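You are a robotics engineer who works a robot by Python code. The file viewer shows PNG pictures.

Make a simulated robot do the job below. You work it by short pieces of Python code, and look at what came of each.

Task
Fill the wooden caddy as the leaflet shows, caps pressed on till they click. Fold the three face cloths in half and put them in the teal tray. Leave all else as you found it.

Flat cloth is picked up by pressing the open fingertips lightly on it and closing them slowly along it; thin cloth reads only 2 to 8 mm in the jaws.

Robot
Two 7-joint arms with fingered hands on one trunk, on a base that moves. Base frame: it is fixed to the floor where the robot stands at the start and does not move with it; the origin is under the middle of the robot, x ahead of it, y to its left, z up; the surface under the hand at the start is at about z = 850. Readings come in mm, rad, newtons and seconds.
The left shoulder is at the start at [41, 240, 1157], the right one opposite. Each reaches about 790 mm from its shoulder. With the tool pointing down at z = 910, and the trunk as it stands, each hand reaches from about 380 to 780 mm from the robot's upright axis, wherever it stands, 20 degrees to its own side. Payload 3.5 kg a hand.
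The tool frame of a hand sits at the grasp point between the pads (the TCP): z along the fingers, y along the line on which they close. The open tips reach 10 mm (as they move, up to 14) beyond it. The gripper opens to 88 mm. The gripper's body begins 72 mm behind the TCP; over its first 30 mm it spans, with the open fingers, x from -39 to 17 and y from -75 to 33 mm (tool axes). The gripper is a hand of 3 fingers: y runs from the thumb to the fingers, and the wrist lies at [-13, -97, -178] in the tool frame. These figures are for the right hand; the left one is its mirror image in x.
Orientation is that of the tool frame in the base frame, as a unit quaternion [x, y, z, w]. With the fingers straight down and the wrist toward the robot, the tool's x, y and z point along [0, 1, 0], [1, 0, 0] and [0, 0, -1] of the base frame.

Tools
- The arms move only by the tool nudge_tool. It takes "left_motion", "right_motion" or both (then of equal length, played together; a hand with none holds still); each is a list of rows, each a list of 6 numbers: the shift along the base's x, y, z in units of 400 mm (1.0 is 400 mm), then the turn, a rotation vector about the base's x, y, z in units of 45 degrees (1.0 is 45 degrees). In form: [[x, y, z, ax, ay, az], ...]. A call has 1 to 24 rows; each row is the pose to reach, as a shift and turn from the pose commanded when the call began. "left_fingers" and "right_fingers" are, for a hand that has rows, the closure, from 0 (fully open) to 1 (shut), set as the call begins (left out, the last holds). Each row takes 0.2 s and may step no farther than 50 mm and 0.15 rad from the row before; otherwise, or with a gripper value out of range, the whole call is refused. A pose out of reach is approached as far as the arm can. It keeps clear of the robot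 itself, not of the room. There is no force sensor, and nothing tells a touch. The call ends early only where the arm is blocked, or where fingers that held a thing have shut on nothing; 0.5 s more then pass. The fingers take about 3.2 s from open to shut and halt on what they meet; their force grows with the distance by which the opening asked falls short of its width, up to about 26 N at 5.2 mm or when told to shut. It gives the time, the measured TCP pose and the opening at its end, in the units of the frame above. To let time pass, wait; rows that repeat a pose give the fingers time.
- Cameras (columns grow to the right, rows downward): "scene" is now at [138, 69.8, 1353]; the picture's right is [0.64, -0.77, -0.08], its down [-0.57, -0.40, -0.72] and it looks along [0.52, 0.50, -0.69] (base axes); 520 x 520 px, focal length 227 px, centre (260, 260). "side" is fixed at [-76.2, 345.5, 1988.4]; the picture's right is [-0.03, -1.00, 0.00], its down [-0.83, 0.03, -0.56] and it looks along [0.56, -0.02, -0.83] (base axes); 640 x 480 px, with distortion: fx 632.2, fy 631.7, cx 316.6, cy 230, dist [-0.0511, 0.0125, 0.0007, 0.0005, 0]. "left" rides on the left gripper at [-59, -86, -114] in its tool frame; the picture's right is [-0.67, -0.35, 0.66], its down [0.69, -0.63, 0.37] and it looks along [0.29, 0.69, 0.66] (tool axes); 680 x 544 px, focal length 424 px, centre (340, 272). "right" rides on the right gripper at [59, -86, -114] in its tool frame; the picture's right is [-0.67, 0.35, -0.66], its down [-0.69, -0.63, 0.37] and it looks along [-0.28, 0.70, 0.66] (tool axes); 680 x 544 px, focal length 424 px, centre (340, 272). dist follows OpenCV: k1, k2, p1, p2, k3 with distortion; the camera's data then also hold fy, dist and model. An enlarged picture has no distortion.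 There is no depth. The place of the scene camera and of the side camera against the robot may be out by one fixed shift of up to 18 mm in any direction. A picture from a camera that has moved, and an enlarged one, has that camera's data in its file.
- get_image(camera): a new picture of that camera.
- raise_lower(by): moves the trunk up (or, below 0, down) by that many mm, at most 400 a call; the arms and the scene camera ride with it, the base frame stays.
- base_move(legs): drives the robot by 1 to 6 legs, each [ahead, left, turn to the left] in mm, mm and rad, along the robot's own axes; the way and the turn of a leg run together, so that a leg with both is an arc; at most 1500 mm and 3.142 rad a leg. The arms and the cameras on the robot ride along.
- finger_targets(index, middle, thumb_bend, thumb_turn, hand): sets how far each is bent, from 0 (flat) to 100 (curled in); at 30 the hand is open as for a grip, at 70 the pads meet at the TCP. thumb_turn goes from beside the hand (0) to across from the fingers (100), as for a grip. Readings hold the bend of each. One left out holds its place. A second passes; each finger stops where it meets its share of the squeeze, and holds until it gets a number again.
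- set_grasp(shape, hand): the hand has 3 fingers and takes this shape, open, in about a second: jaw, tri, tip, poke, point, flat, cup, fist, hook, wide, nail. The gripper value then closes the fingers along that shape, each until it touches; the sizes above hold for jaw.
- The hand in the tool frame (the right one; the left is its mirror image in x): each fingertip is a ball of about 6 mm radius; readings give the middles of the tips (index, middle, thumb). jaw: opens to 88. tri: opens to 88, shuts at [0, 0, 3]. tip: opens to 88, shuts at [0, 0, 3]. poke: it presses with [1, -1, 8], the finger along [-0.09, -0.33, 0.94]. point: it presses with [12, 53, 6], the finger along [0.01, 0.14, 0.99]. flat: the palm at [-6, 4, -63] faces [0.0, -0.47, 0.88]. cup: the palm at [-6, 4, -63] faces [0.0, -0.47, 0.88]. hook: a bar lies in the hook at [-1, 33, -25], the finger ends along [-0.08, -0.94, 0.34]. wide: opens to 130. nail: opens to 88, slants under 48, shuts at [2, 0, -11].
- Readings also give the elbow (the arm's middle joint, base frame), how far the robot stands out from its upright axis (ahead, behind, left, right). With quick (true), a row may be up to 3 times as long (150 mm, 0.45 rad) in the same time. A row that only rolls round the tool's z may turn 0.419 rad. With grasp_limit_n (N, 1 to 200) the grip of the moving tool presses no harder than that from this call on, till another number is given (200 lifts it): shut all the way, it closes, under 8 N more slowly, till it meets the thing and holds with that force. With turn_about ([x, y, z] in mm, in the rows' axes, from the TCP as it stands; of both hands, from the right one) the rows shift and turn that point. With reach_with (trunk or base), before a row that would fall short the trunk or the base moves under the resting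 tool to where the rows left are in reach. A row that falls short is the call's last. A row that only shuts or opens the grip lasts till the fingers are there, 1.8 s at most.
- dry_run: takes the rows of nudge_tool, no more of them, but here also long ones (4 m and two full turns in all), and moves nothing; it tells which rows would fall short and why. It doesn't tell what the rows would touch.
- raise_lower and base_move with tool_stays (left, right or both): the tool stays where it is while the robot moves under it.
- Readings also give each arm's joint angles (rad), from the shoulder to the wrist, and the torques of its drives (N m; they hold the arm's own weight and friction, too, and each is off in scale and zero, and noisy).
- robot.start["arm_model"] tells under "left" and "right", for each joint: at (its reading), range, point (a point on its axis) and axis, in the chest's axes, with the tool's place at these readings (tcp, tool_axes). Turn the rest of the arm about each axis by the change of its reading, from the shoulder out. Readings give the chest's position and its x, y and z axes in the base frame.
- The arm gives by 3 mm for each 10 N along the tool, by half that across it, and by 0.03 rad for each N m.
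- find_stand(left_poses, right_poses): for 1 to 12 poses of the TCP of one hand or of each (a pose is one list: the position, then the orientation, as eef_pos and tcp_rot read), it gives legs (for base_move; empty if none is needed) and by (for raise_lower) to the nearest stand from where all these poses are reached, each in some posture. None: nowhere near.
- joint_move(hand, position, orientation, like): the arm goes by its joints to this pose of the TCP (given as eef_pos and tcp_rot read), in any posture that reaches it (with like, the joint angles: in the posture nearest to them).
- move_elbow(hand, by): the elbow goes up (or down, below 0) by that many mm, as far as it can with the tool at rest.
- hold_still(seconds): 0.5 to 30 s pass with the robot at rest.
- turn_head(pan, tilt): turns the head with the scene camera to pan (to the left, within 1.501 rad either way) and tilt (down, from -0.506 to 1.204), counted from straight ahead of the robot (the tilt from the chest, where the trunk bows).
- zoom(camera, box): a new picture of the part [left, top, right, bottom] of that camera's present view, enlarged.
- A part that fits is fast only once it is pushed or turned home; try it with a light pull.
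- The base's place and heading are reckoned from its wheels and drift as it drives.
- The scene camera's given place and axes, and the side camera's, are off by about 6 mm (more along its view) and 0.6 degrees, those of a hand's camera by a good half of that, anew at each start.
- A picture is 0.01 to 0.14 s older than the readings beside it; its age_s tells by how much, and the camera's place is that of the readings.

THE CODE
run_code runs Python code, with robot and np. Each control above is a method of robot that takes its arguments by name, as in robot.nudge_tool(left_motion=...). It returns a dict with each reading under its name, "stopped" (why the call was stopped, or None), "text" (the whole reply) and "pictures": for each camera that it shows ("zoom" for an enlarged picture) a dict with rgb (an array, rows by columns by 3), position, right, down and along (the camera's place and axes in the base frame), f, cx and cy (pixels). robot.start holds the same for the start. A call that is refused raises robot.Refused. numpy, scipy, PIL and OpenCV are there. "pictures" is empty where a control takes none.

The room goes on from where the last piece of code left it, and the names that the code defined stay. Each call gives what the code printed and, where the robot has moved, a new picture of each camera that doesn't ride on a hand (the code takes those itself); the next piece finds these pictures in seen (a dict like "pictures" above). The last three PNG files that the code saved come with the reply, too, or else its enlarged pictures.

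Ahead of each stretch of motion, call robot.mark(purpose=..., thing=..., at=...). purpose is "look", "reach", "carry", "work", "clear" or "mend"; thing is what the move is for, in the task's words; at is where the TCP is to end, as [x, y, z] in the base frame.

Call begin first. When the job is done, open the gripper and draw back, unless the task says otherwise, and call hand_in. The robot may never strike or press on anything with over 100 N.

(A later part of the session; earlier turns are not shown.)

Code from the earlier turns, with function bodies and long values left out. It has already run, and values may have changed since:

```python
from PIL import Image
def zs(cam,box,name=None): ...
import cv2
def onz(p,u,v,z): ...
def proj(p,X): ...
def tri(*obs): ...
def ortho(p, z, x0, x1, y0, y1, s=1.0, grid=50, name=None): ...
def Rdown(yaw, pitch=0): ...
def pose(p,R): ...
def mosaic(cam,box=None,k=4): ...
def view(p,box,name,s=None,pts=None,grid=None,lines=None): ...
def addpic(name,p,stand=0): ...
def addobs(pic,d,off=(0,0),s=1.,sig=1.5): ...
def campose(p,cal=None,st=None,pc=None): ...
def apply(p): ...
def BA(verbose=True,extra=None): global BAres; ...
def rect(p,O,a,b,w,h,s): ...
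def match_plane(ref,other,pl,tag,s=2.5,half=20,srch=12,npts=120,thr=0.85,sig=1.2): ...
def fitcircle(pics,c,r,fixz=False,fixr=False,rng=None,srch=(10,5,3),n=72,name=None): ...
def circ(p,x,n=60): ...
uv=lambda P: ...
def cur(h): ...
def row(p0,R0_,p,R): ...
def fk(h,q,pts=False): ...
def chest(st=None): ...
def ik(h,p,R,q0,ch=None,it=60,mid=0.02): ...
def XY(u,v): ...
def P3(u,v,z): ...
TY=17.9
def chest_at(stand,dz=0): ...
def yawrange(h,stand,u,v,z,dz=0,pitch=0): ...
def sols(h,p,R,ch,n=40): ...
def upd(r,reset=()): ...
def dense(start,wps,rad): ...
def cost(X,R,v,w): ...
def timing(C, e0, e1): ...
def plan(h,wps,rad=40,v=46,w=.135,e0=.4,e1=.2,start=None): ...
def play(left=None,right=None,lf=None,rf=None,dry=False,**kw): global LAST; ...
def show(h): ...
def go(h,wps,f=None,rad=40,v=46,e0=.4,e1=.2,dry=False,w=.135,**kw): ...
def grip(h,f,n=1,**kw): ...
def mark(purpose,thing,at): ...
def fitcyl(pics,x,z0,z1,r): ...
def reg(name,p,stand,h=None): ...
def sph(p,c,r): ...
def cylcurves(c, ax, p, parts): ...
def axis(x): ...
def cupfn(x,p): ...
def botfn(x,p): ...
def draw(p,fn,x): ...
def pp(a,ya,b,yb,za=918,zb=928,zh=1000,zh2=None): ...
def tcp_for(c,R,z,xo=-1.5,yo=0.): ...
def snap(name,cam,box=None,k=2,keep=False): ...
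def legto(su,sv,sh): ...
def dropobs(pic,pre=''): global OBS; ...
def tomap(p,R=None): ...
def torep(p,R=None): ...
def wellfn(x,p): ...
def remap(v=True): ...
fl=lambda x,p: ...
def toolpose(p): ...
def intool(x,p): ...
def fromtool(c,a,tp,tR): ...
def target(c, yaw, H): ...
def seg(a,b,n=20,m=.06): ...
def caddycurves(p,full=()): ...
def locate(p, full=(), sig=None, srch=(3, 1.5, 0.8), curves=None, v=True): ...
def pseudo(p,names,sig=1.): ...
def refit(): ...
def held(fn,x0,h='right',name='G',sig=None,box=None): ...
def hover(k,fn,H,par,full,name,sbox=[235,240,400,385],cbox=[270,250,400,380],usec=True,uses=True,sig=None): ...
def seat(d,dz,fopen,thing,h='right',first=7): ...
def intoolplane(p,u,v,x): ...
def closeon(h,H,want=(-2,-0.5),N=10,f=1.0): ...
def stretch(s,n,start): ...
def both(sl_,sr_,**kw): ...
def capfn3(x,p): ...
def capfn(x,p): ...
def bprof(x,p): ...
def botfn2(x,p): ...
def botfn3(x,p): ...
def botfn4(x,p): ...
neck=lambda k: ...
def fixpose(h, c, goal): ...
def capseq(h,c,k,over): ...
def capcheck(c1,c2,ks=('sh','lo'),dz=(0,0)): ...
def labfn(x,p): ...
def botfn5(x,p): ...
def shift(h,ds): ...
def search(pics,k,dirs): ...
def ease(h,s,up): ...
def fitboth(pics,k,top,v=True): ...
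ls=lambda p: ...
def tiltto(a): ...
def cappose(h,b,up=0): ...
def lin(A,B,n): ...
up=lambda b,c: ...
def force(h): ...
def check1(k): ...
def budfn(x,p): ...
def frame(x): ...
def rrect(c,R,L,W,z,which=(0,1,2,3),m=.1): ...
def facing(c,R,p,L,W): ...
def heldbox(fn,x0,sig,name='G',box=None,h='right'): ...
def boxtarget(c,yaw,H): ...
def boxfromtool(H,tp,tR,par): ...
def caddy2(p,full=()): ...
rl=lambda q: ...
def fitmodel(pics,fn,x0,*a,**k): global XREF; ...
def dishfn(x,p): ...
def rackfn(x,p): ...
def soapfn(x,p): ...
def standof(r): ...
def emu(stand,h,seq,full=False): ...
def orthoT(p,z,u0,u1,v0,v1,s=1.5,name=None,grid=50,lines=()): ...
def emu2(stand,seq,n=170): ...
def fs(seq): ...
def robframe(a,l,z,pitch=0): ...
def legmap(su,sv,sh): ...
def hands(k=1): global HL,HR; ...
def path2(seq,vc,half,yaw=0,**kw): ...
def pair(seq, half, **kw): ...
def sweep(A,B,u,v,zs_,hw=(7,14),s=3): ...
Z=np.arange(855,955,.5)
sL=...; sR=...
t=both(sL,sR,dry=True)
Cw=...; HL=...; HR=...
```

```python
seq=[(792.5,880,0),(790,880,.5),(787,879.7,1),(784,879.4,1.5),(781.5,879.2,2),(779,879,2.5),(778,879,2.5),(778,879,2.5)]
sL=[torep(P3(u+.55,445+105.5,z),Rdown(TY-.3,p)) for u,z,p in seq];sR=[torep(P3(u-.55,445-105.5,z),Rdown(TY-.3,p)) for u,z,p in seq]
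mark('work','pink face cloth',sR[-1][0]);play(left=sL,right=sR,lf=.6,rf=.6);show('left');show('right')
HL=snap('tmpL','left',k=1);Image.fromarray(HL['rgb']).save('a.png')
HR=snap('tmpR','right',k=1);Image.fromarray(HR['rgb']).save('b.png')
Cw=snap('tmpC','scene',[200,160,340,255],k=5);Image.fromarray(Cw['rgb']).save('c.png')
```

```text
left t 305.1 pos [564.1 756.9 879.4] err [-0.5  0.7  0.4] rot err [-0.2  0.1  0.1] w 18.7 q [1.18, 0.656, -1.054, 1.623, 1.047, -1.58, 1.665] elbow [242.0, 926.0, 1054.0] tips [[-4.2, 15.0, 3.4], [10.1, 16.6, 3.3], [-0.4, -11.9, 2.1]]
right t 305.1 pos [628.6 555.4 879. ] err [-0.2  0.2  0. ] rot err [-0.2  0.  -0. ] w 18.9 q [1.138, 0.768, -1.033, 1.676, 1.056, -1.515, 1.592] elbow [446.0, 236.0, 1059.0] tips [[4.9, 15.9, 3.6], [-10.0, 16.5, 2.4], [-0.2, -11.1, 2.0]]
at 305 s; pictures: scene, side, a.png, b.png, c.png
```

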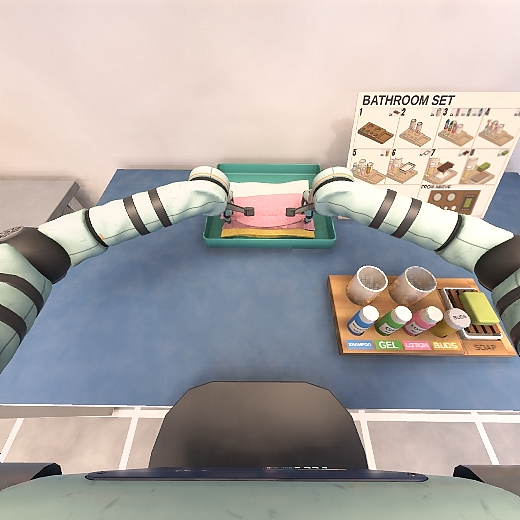

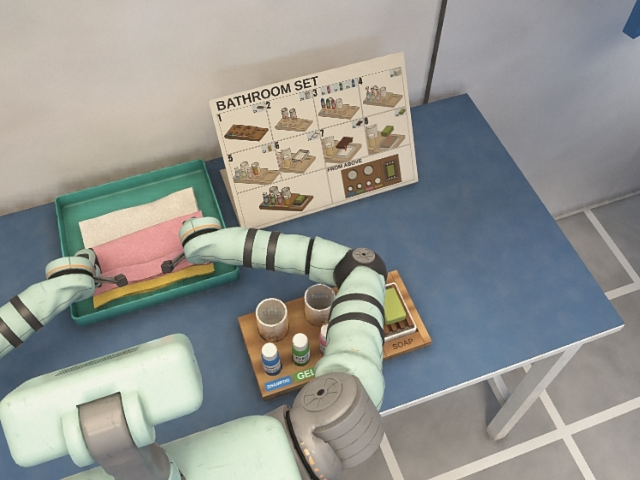

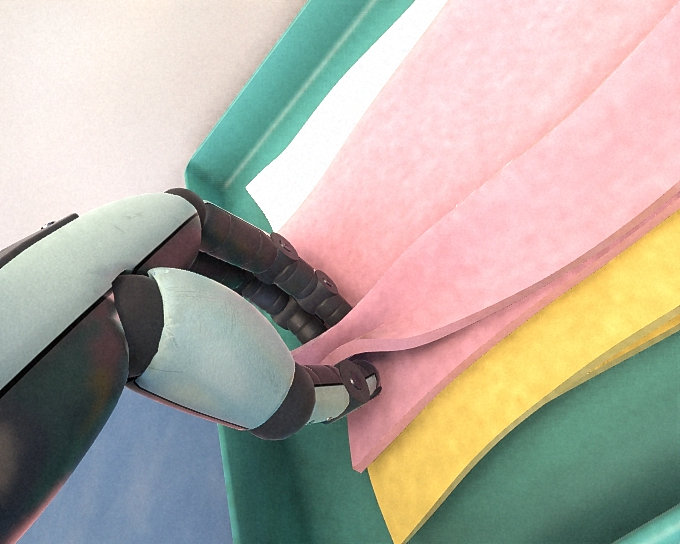

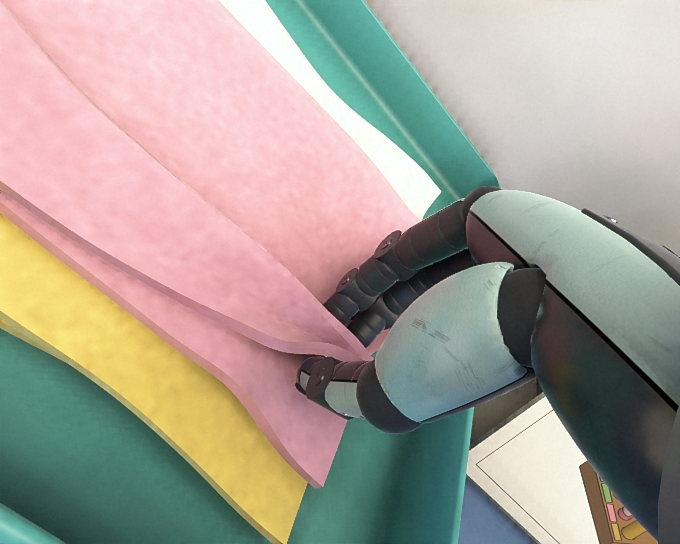

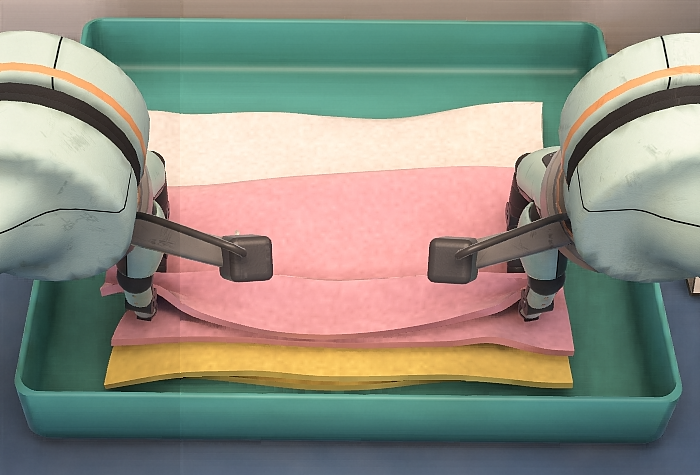

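```python
r=robot.get_image(camera='left');print({k:r[k] for k in r if 'width' in k or k=='time_s' or 'fingertips' in k})
a=zs('left',[230,230,530,520],'a.png');b=zs('right',[150,230,450,520],'b.png')
Sx=snap('tmpS','side',[40,170,260,335],k=4);Image.fromarray(Sx['rgb']).save('c.png')
```

```text
{}
at 305 s; pictures: a.png, b.png, c.png
```

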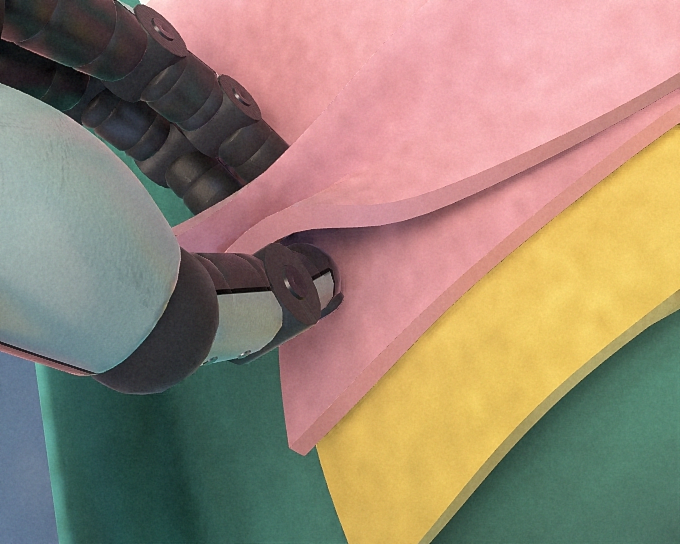

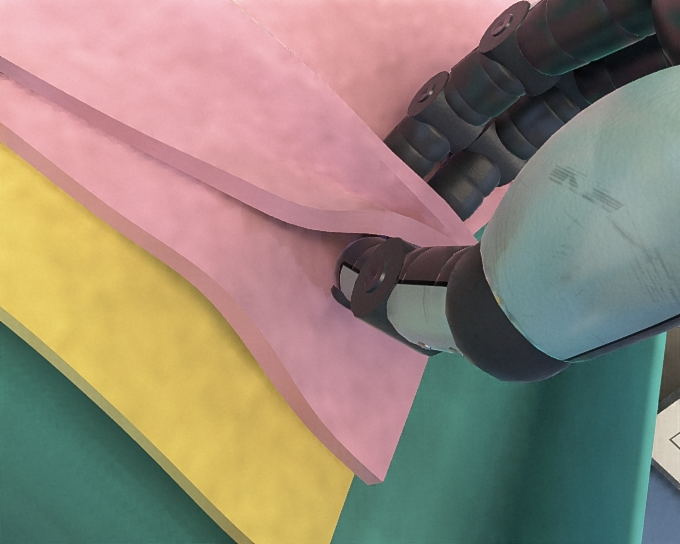

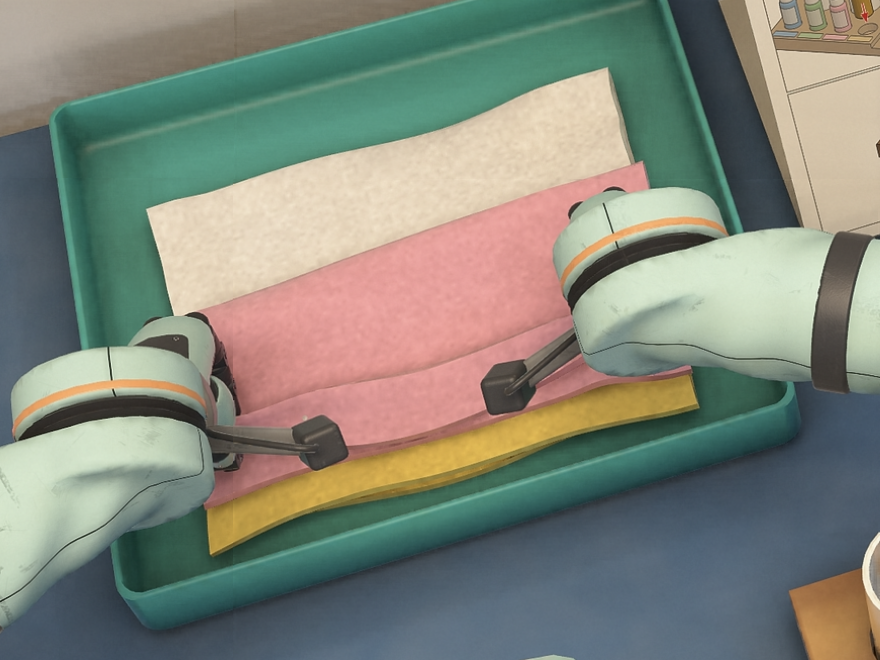

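```python
seq=[(777,881,2),(775,883,2),(772,884,2),(769,885,1),(766,886,1),(764,887,0),(763,889,0),(763,895,0),(763,908,0),(763,928,0),(763,950,0),(763,966,0),(763,972,0)]
sL=[torep(P3(u+.55,445+105.5,z),Rdown(TY-.3,p)) for u,z,p in seq];sR=[torep(P3(u-.55,445-105.5,z),Rdown(TY-.3,p)) for u,z,p in seq]
mark('clear','pink face cloth',sR[-1][0]);play(left=sL,right=sR,lf=.36,rf=.36);show('left');show('right')
HL=snap('tmpL','left',k=1);Image.fromarray(HL['rgb']).save('a.png')
HR=snap('tmpR','right',k=1);Image.fromarray(HR['rgb']).save('b.png')
Cw=snap('tmpC','scene',[200,160,340,255],k=5);Image.fromarray(Cw['rgb']).save('c.png')
```

```text
left t 308.1 pos [550.5 751.9 971.9] err [ 0.2  0.3 -0.1] rot err [-0.2 -0.   0.3] w 57.3 q [1.323, 0.724, -0.969, 1.728, 1.358, -1.827, 1.745] elbow [252.0, 936.0, 1104.0] tips [[-4.5, 33.9, 3.4], [9.8, 33.8, 4.4], [-0.3, -35.3, 2.2]]
right t 308.1 pos [614.5 551.5 971.2] err [-0.   0.9 -0.8] rot err [-0.1  0.1 -0. ] w 56.3 q [1.286, 0.846, -0.958, 1.78, 1.37, -1.751, 1.663] elbow [459.0, 232.0, 1110.0] tips [[4.6, 34.2, 3.4], [-8.9, 34.3, 1.9], [0.5, -35.0, 2.9]]
at 308 s; pictures: scene, side, a.png, b.png, c.png
```

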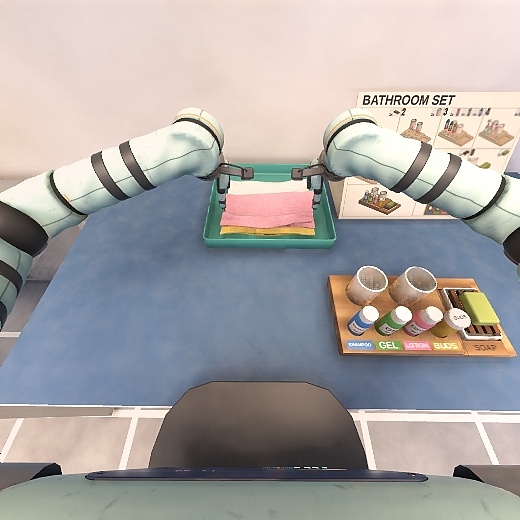

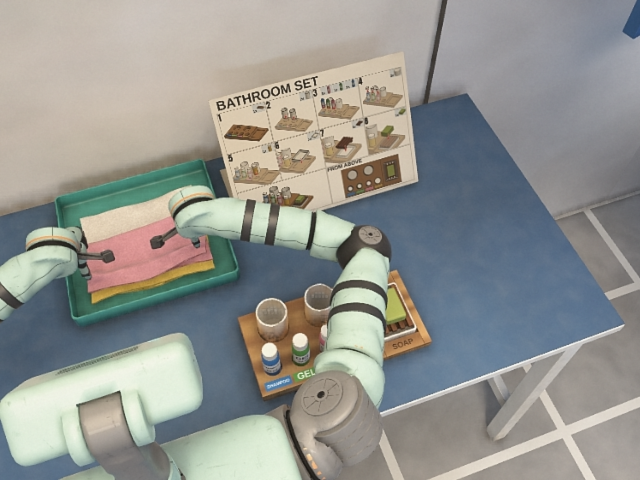

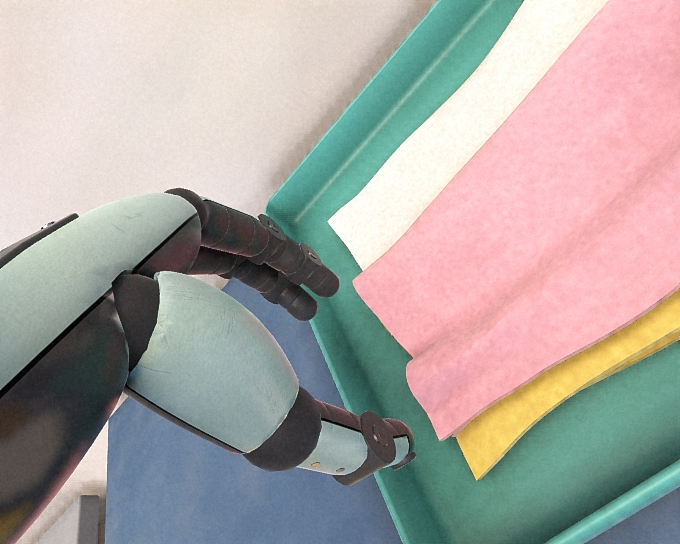

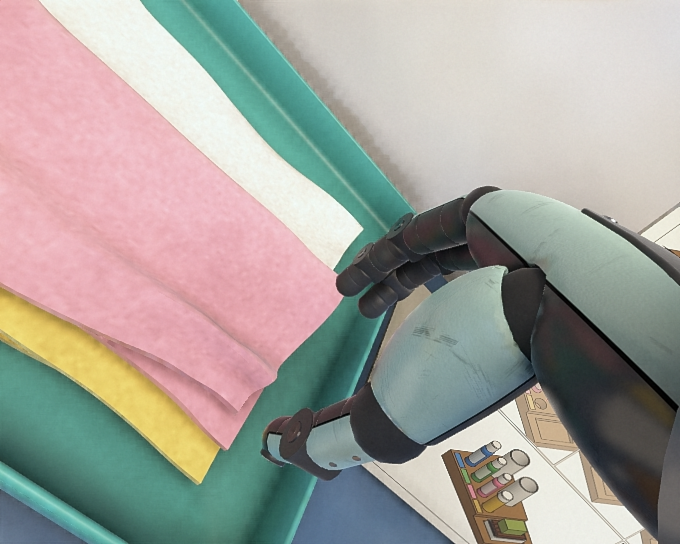

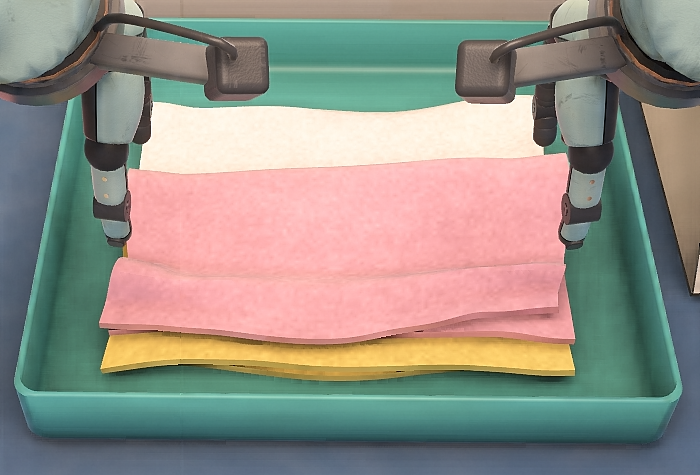

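```python
HL=snap('tmpL','left',[300,150,680,544],k=2);HR=snap('tmpR','right',[0,150,380,544],k=2)
Image.fromarray(HL['rgb']).save('a.png');Image.fromarray(HR['rgb']).save('b.png')
Sx=snap('tmpS','side',[40,170,260,335],k=4);Image.fromarray(Sx['rgb']).save('c.png')
Cw=snap('tmpC','scene',[200,160,340,255],k=5)
```

```text
at 308 s; pictures: a.png, b.png, c.png
```

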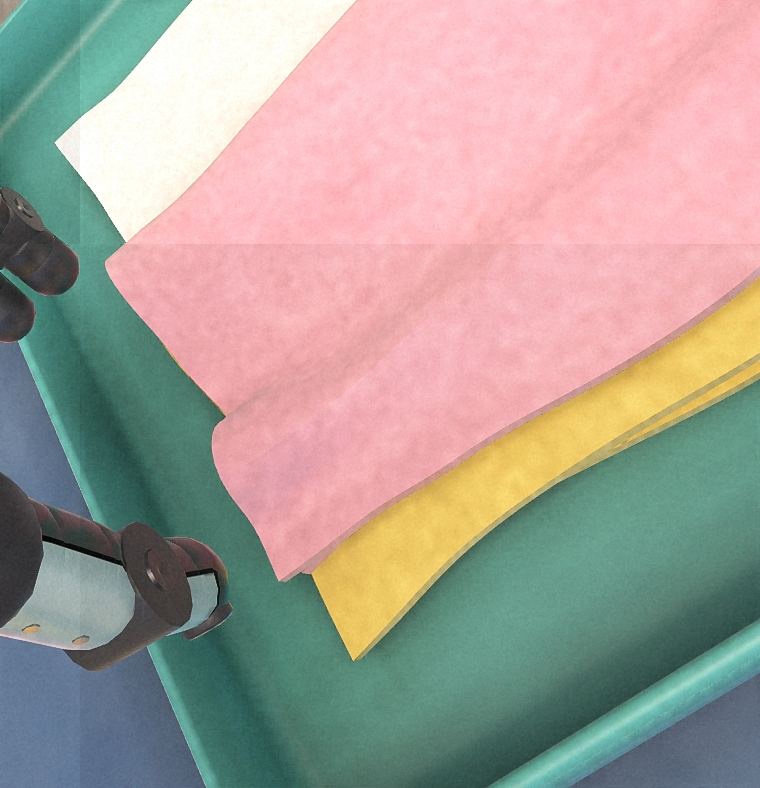

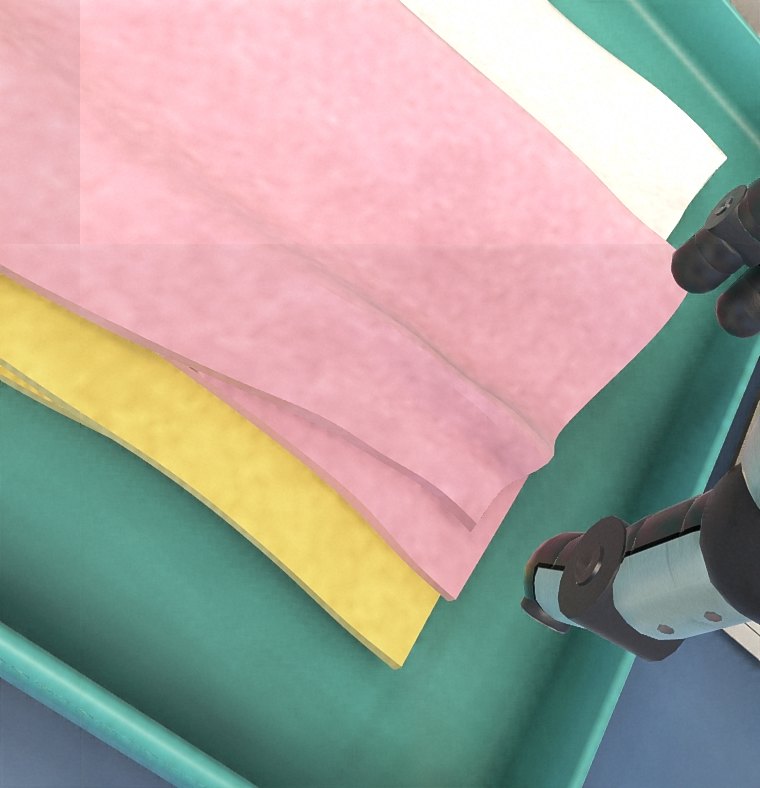

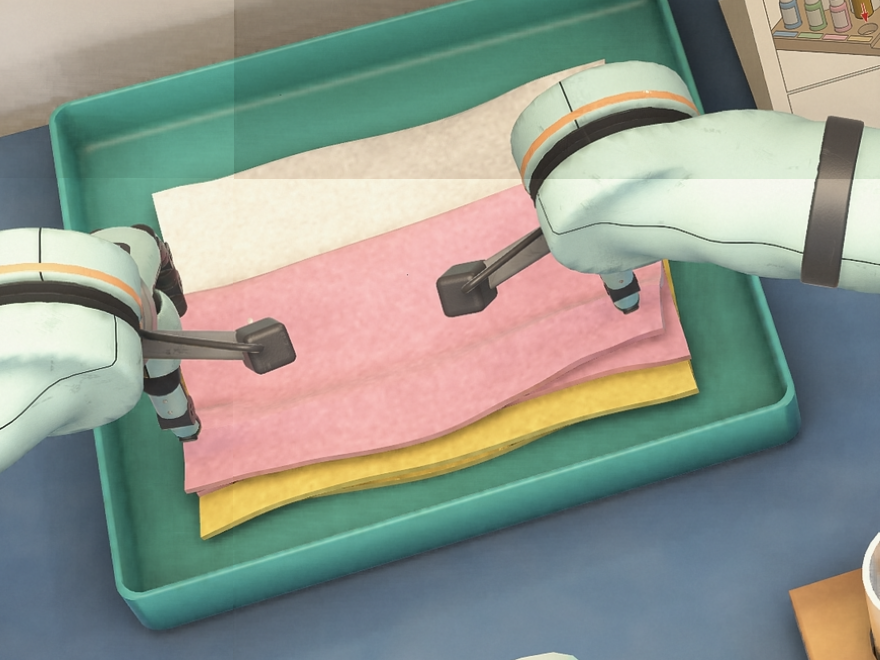

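```python
P={}
for n,a_,b_ in(('topL',(HL,277,578),(Cw,99,323)),('botL',(HL,303,573),(Cw,108,331)),('topR',(HR,476,520),(Cw,559,306)),('botR',(HR,456,597),(Cw,575,339)),('foldL',(HL,106,264),(Cw,130,169)),('ridgeL',(HL,214,428),(Cw,120,258)),('ridgeR',(HR,552,455),(Cw,565,264)),('yelL',(HL,354,657),(Cw,101,370)),('yelR',(HR,401,666),(Cw,575,372))):
    X,e=tri(a_,b_)[:2];P[n]=X;print(n,uv(X),round(X[2],1),e)
print('gap L',np.linalg.norm((P['topL']-P['botL'])[:2]),'gap R',np.linalg.norm((P['topR']-P['botR'])[:2]))
HL2=snap('tmpL','left',[340,0,680,400],k=2);HR2=snap('tmpR','right',[0,0,340,400],k=2)
Z=np.arange(855,915,.5)
for u in range(735,960,10): print(u,[sweep(HL2,HR2,u,v,Z,hw=(4,16)) for v in(420,445,470)])
```

```text
topL [759.1 578.9] 876.9 [2.6, 2.6]
botL [757.9 574.3] 871.7 [2.8, 2.8]
topR [759.6 331.3] 892.0 [2.0, 2.0]
botR [746.3 321.9] 881.0 [2.4, 2.4]
foldL [873.1 570.9] 885.4 [2.3, 2.3]
ridgeL [798.1 569.1] 886.5 [3.2, 3.2]
ridgeR [778.5 327.8] 904.8 [2.3, 2.3]
yelL [737.5 577.5] 863.2 [2.8, 2.8]
yelR [729.  322.7] 874.1 [2.6, 2.6]
gap L 4.693428465446086 gap R 16.299864151083295
735 [(np.float64(855.0), 0.0), (np.float64(914.5), -0.0), (np.float64(855.0), 0.0)]
745 [(np.float64(855.0), 0.0), (np.float64(914.0), 0.23), (np.float64(855.0), 0.0)]
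755 [(np.float64(909.0), 0.32), (np.float64(855.0), 0.18), (np.float64(898.5), 0.23)]
765 [(np.float64(886.0), 0.34), (np.float64(912.5), 0.39), (np.float64(879.0), 0.14)]
775 [(np.float64(910.0), 0.28), (np.float64(881.5), 0.85), (np.float64(908.0), 0.18)]
785 [(np.float64(855.0), 0.25), (np.float64(880.0), 0.84), (np.float64(858.0), 0.26)]
795 [(np.float64(876.5), 0.87), (np.float64(876.5), 0.88), (np.float64(877.0), 0.77)]
805 [(np.float64(876.5), 0.84), (np.float64(877.0), 0.86), (np.float64(877.5), 0.87)]
815 [(np.float64(881.5), 0.85), (np.float64(881.5), 0.76), (np.float64(879.0), 0.8)]
825 [(np.float64(885.0), 0.84), (np.float64(884.5), 0.89), (np.float64(886.5), 0.51)]
835 [(np.float64(887.0), 0.82), (np.float64(886.5), 0.83), (np.float64(886.5), 0.55)]
845 [(np.float64(889.5), 0.78), (np.float64(889.5), 0.81), (np.float64(911.0), 0.75)]
855 [(np.float64(893.0), 0.82), (np.float64(902.0), 0.78), (np.float64(901.0), 0.87)]
865 [(np.float64(893.0), 0.89), (np.float64(892.0), 0.89), (np.float64(891.0), 0.96)]
875 [(np.float64(886.5), 0.95), (np.float64(886.0), 0.92), (np.float64(884.5), 0.97)]
885 [(np.float64(877.5), 0.91), (np.float64(876.0), 0.91), (np.float64(875.0), 0.93)]
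895 [(np.float64(909.0), 0.76), (np.float64(865.5), 0.83), (np.float64(864.5), 0.86)]
905 [(np.float64(901.0), 0.81), (np.float64(900.0), 0.88), (np.float64(855.0), 0.72)]
915 [(np.float64(893.0), 0.86), (np.float64(892.0), 0.84), (np.float64(899.5), 0.73)]
925 [(np.float64(914.5), 0.96), (np.float64(914.5), 0.97), (np.float64(914.5), 0.97)]
935 [(np.float64(910.0), 0.98), (np.float64(910.0), 0.97), (np.float64(910.0), 0.97)]
945 [(np.float64(903.5), 0.97), (np.float64(871.0), 0.99), (np.float64(871.5), 0.99)]
955 [(np.float64(896.5), 0.96), (np.float64(867.0), 0.98), (np.float64(869.0), 0.99)]
at 308 s; pictures: 1541_zoom.png, 1542_zoom.png, 1543_zoom.png
```

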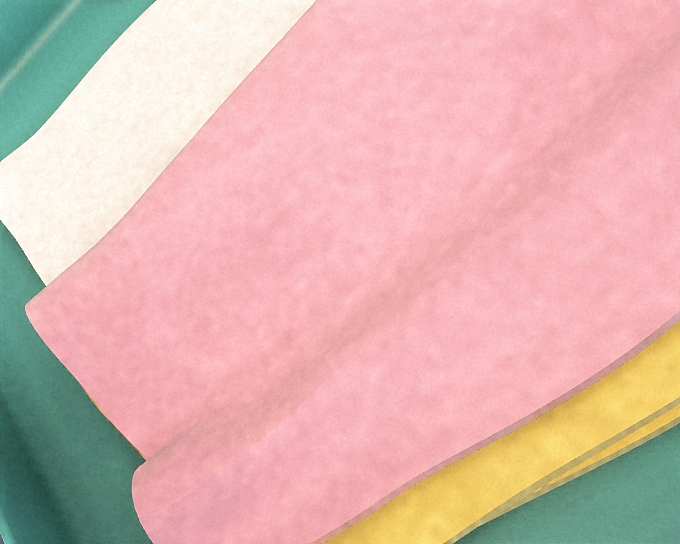

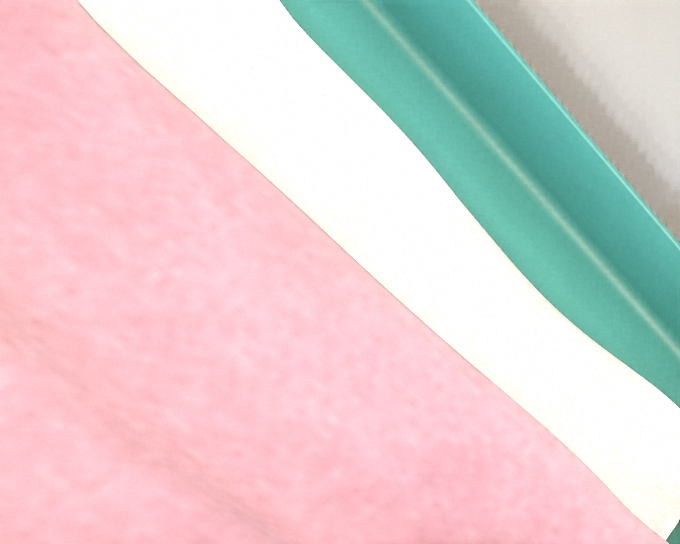

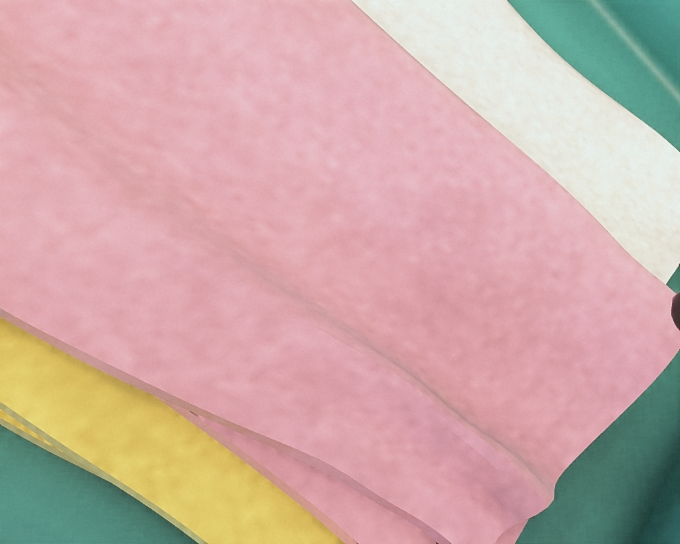

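```python
TL=torep(P3(610,720,1030),Rdown(TY));TR=torep(P3(610,190,1075),Rdown(TY))
sL=plan('left',[TL],v=44,e0=.3,e1=.3);sR=plan('right',[torep(P3(720,310,1050),Rdown(TY)),TR],v=44,e0=.3,e1=.3)
t=both(sL,sR,dry=True);print(t)
if 'every row is in reach' in t:
    mark('clear','pink face cloth',TR[0]);both(sL,sR,lf=0,rf=0)
    HL=snap('tmpL','left',k=1);Image.fromarray(HL['rgb']).save('a.png')
    HR=snap('tmpR','right',k=1);Image.fromarray(HR['rgb']).save('b.png')
    Sx=snap('tmpS','side',[40,150,260,335],k=4);orthoT(Sx,872,670,1030,270,630,2.4,'c.png')
```

```text
every row is in reach
left fingertips at the last pose, as now bent (base frame): [[385.0, 872.0, 1027.0], [381.0, 886.0, 1026.0], [318.0, 855.0, 1027.0]]
right fingertips at the last pose, as now bent (base frame): [[546.0, 377.0, 1072.0], [551.0, 364.0, 1072.0], [482.0, 351.0, 1072.0]]
left t 310.4 pos [ 351.5  865.6 1029.8] err [-0.4  0.3 -0.2] rot err [-0.2 -0.  -0.2] w 82.9 q [1.037, 1.552, -0.665, 2.435, 1.66, -1.642, 1.712] elbow [45.0, 1045.0, 1189.0] tips [[-5.3, 49.8, 2.1], [10.2, 49.8, 4.5], [-0.1, -50.3, 0.8]]
right t 310.4 pos [ 515.4  361.4 1074. ] err [-0.4  0.1 -1. ] rot err [-0.2 -0.  -0.3] w 79.7 q [1.108, 1.684, -0.628, 2.363, 1.819, -1.569, 1.543] elbow [332.0, 49.0, 1223.0] tips [[4.8, 50.3, 2.2], [-10.0, 49.8, 3.2], [-0.6, -49.9, 1.3]]
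at 312 s; pictures: scene, side, a.png, b.png, c.png
```

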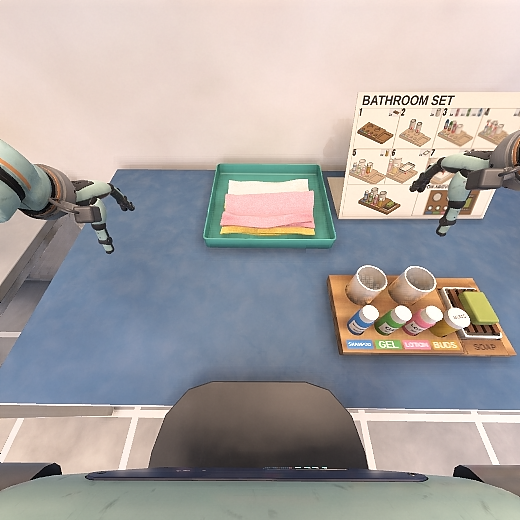

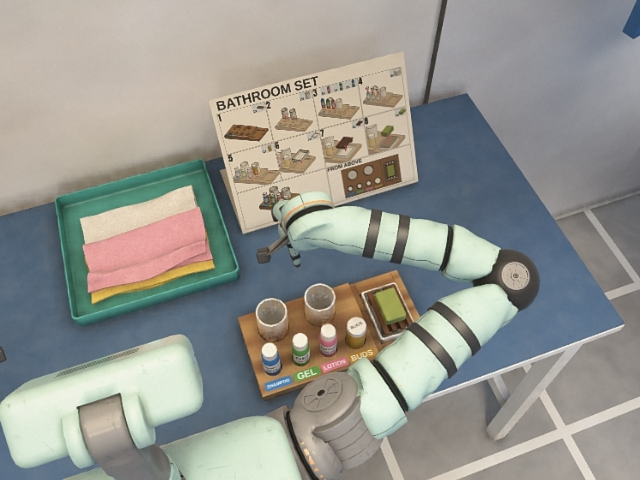

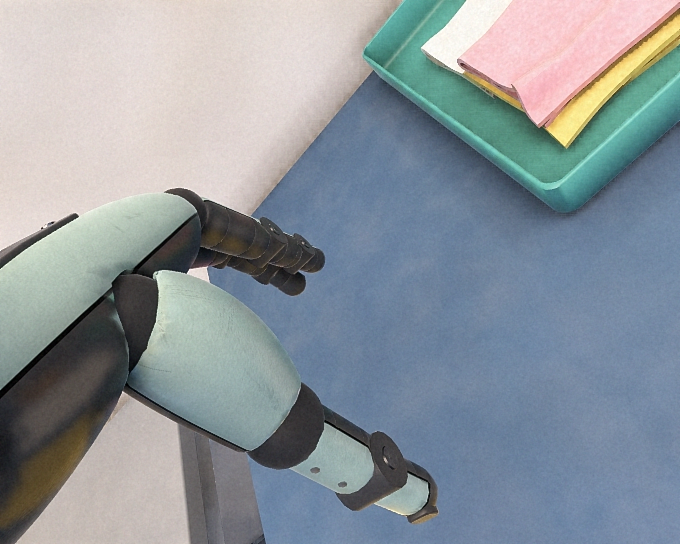

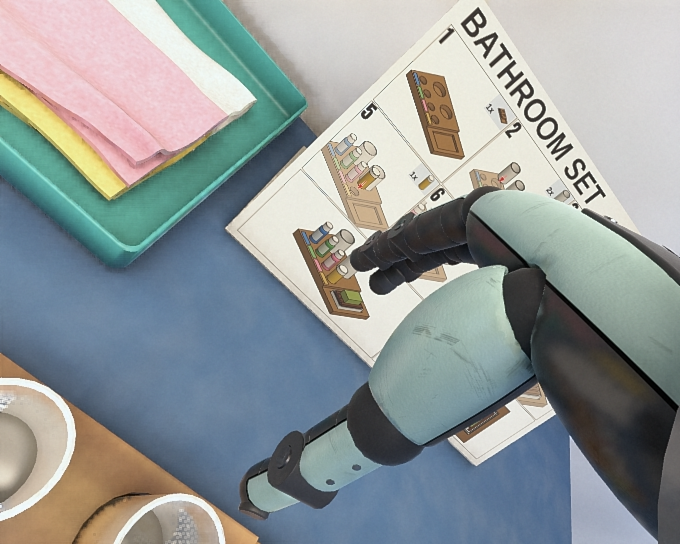

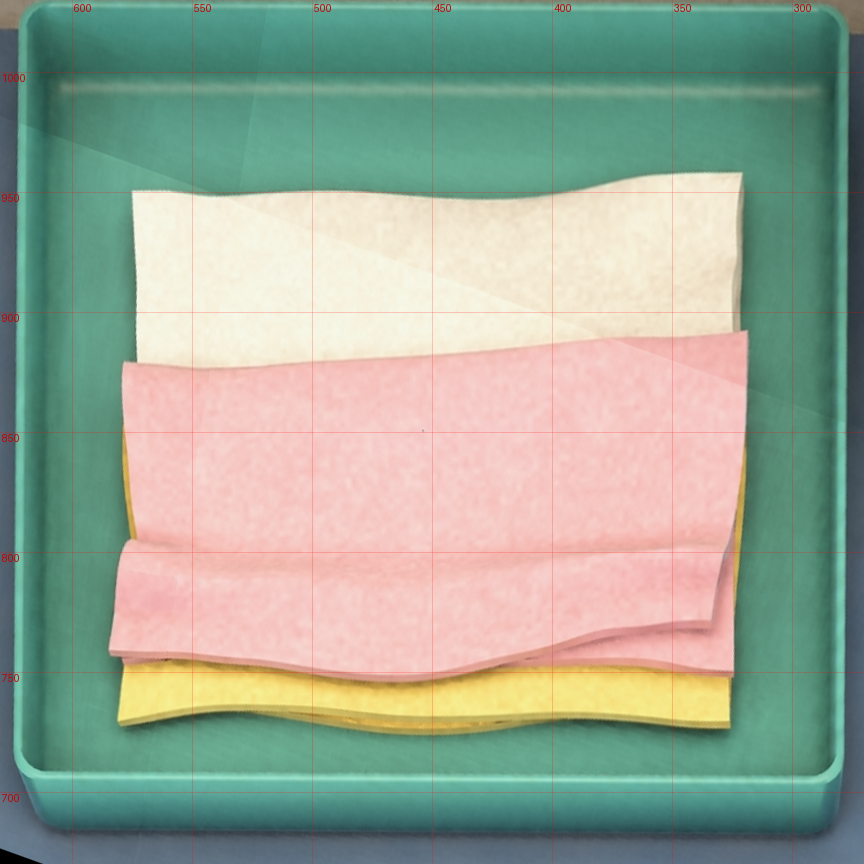

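```python
a=zs('left',[405,10,605,170],'a.png');b=zs('right',[80,70,270,220],'b.png')
Cw=snap('tmpC','scene',[320,255,520,365],k=6);Image.fromarray(Cw['rgb']).save('c.png')
```

```text
at 315 s; pictures: a.png, b.png, c.png
```

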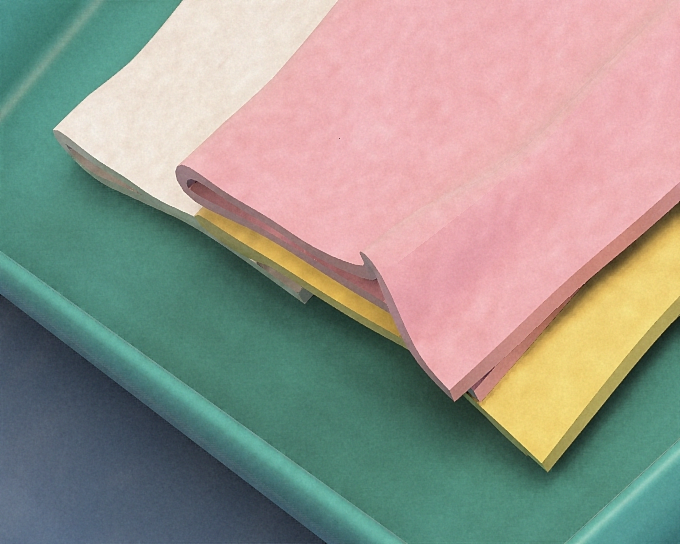

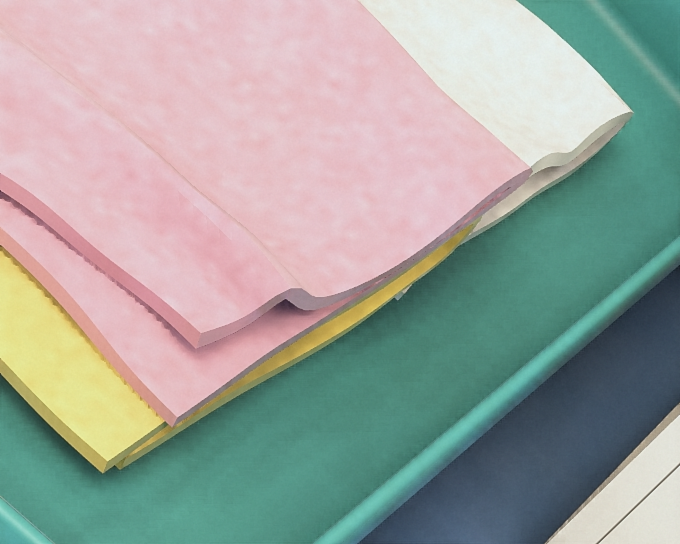

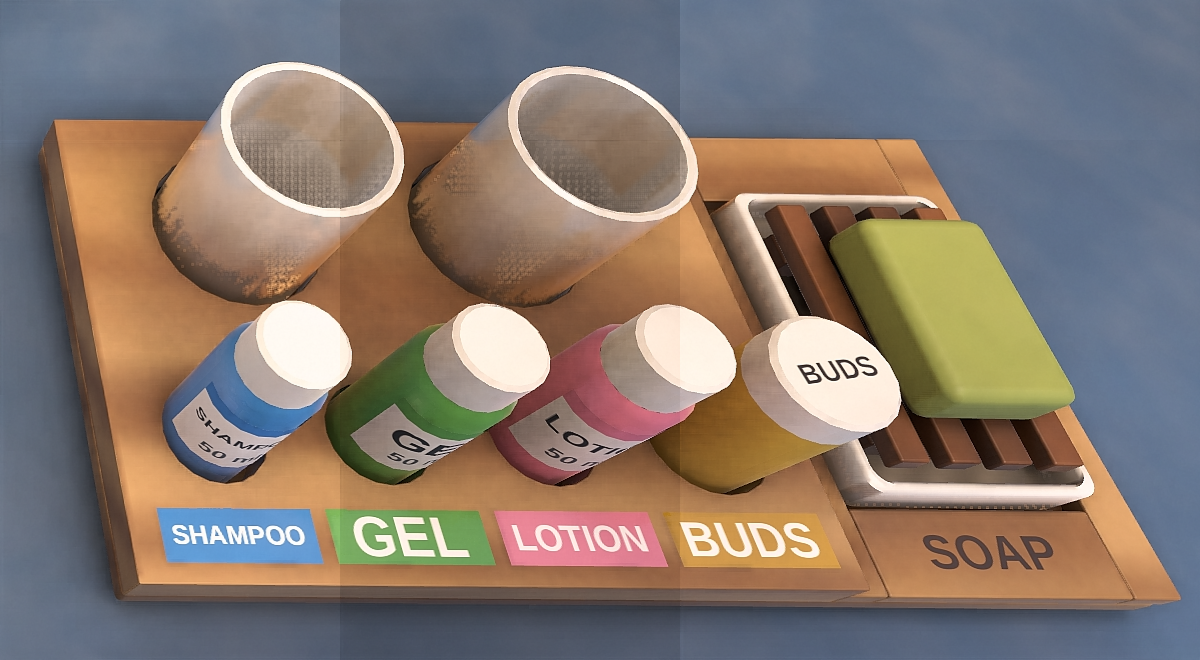

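```python
S=robot.get_image(camera='side')['pictures']['side']['rgb'];S0_=robot.start['pictures']['side']['rgb']
Image.fromarray(np.hstack([S0_,S])).save('a.png')
for n,(l,t,r,b) in {'tray':(50,165,215,205),'leaflet':(215,55,405,130),'caddy':(245,365,330,400)}.items():
    g0=cv2.cvtColor(S0_,cv2.COLOR_RGB2GRAY);g1=cv2.cvtColor(S,cv2.COLOR_RGB2GRAY)
    m=cv2.matchTemplate(g1[t-8:b+8,l-8:r+8],g0[t:b,l:r],cv2.TM_CCOEFF_NORMED);_,mx,_,loc=cv2.minMaxLoc(m);print(n,round(mx,2),(loc[0]-8,loc[1]-8))
```

```text
tray 0.77 (0, -1)
leaflet 1.0 (0, 0)
caddy 0.37 (0, 0)
at 317 s; pictures: a.png
```

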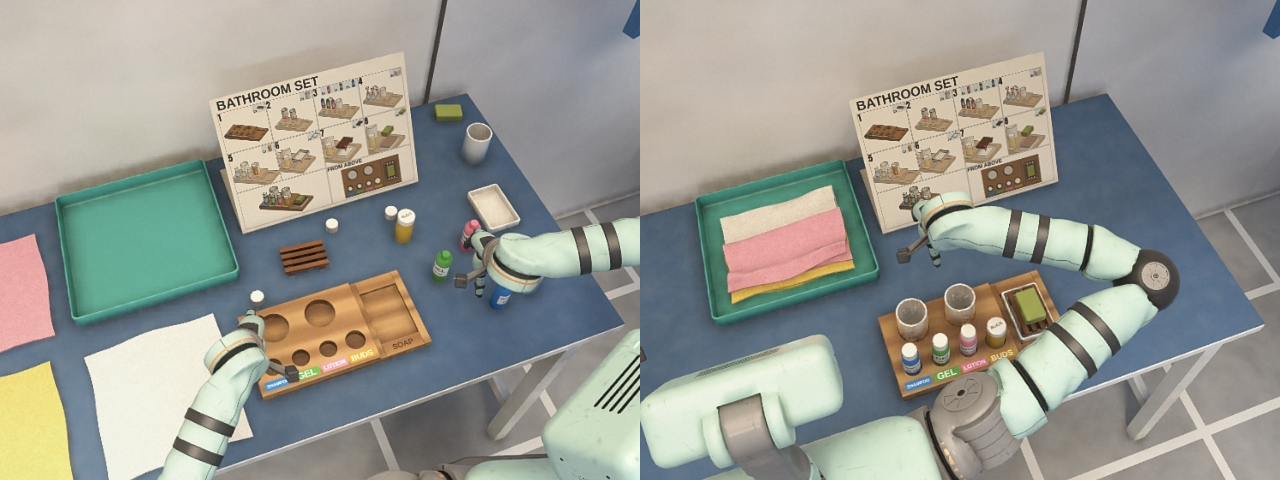

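Request:
hand_in()

```text
Handed in.
```

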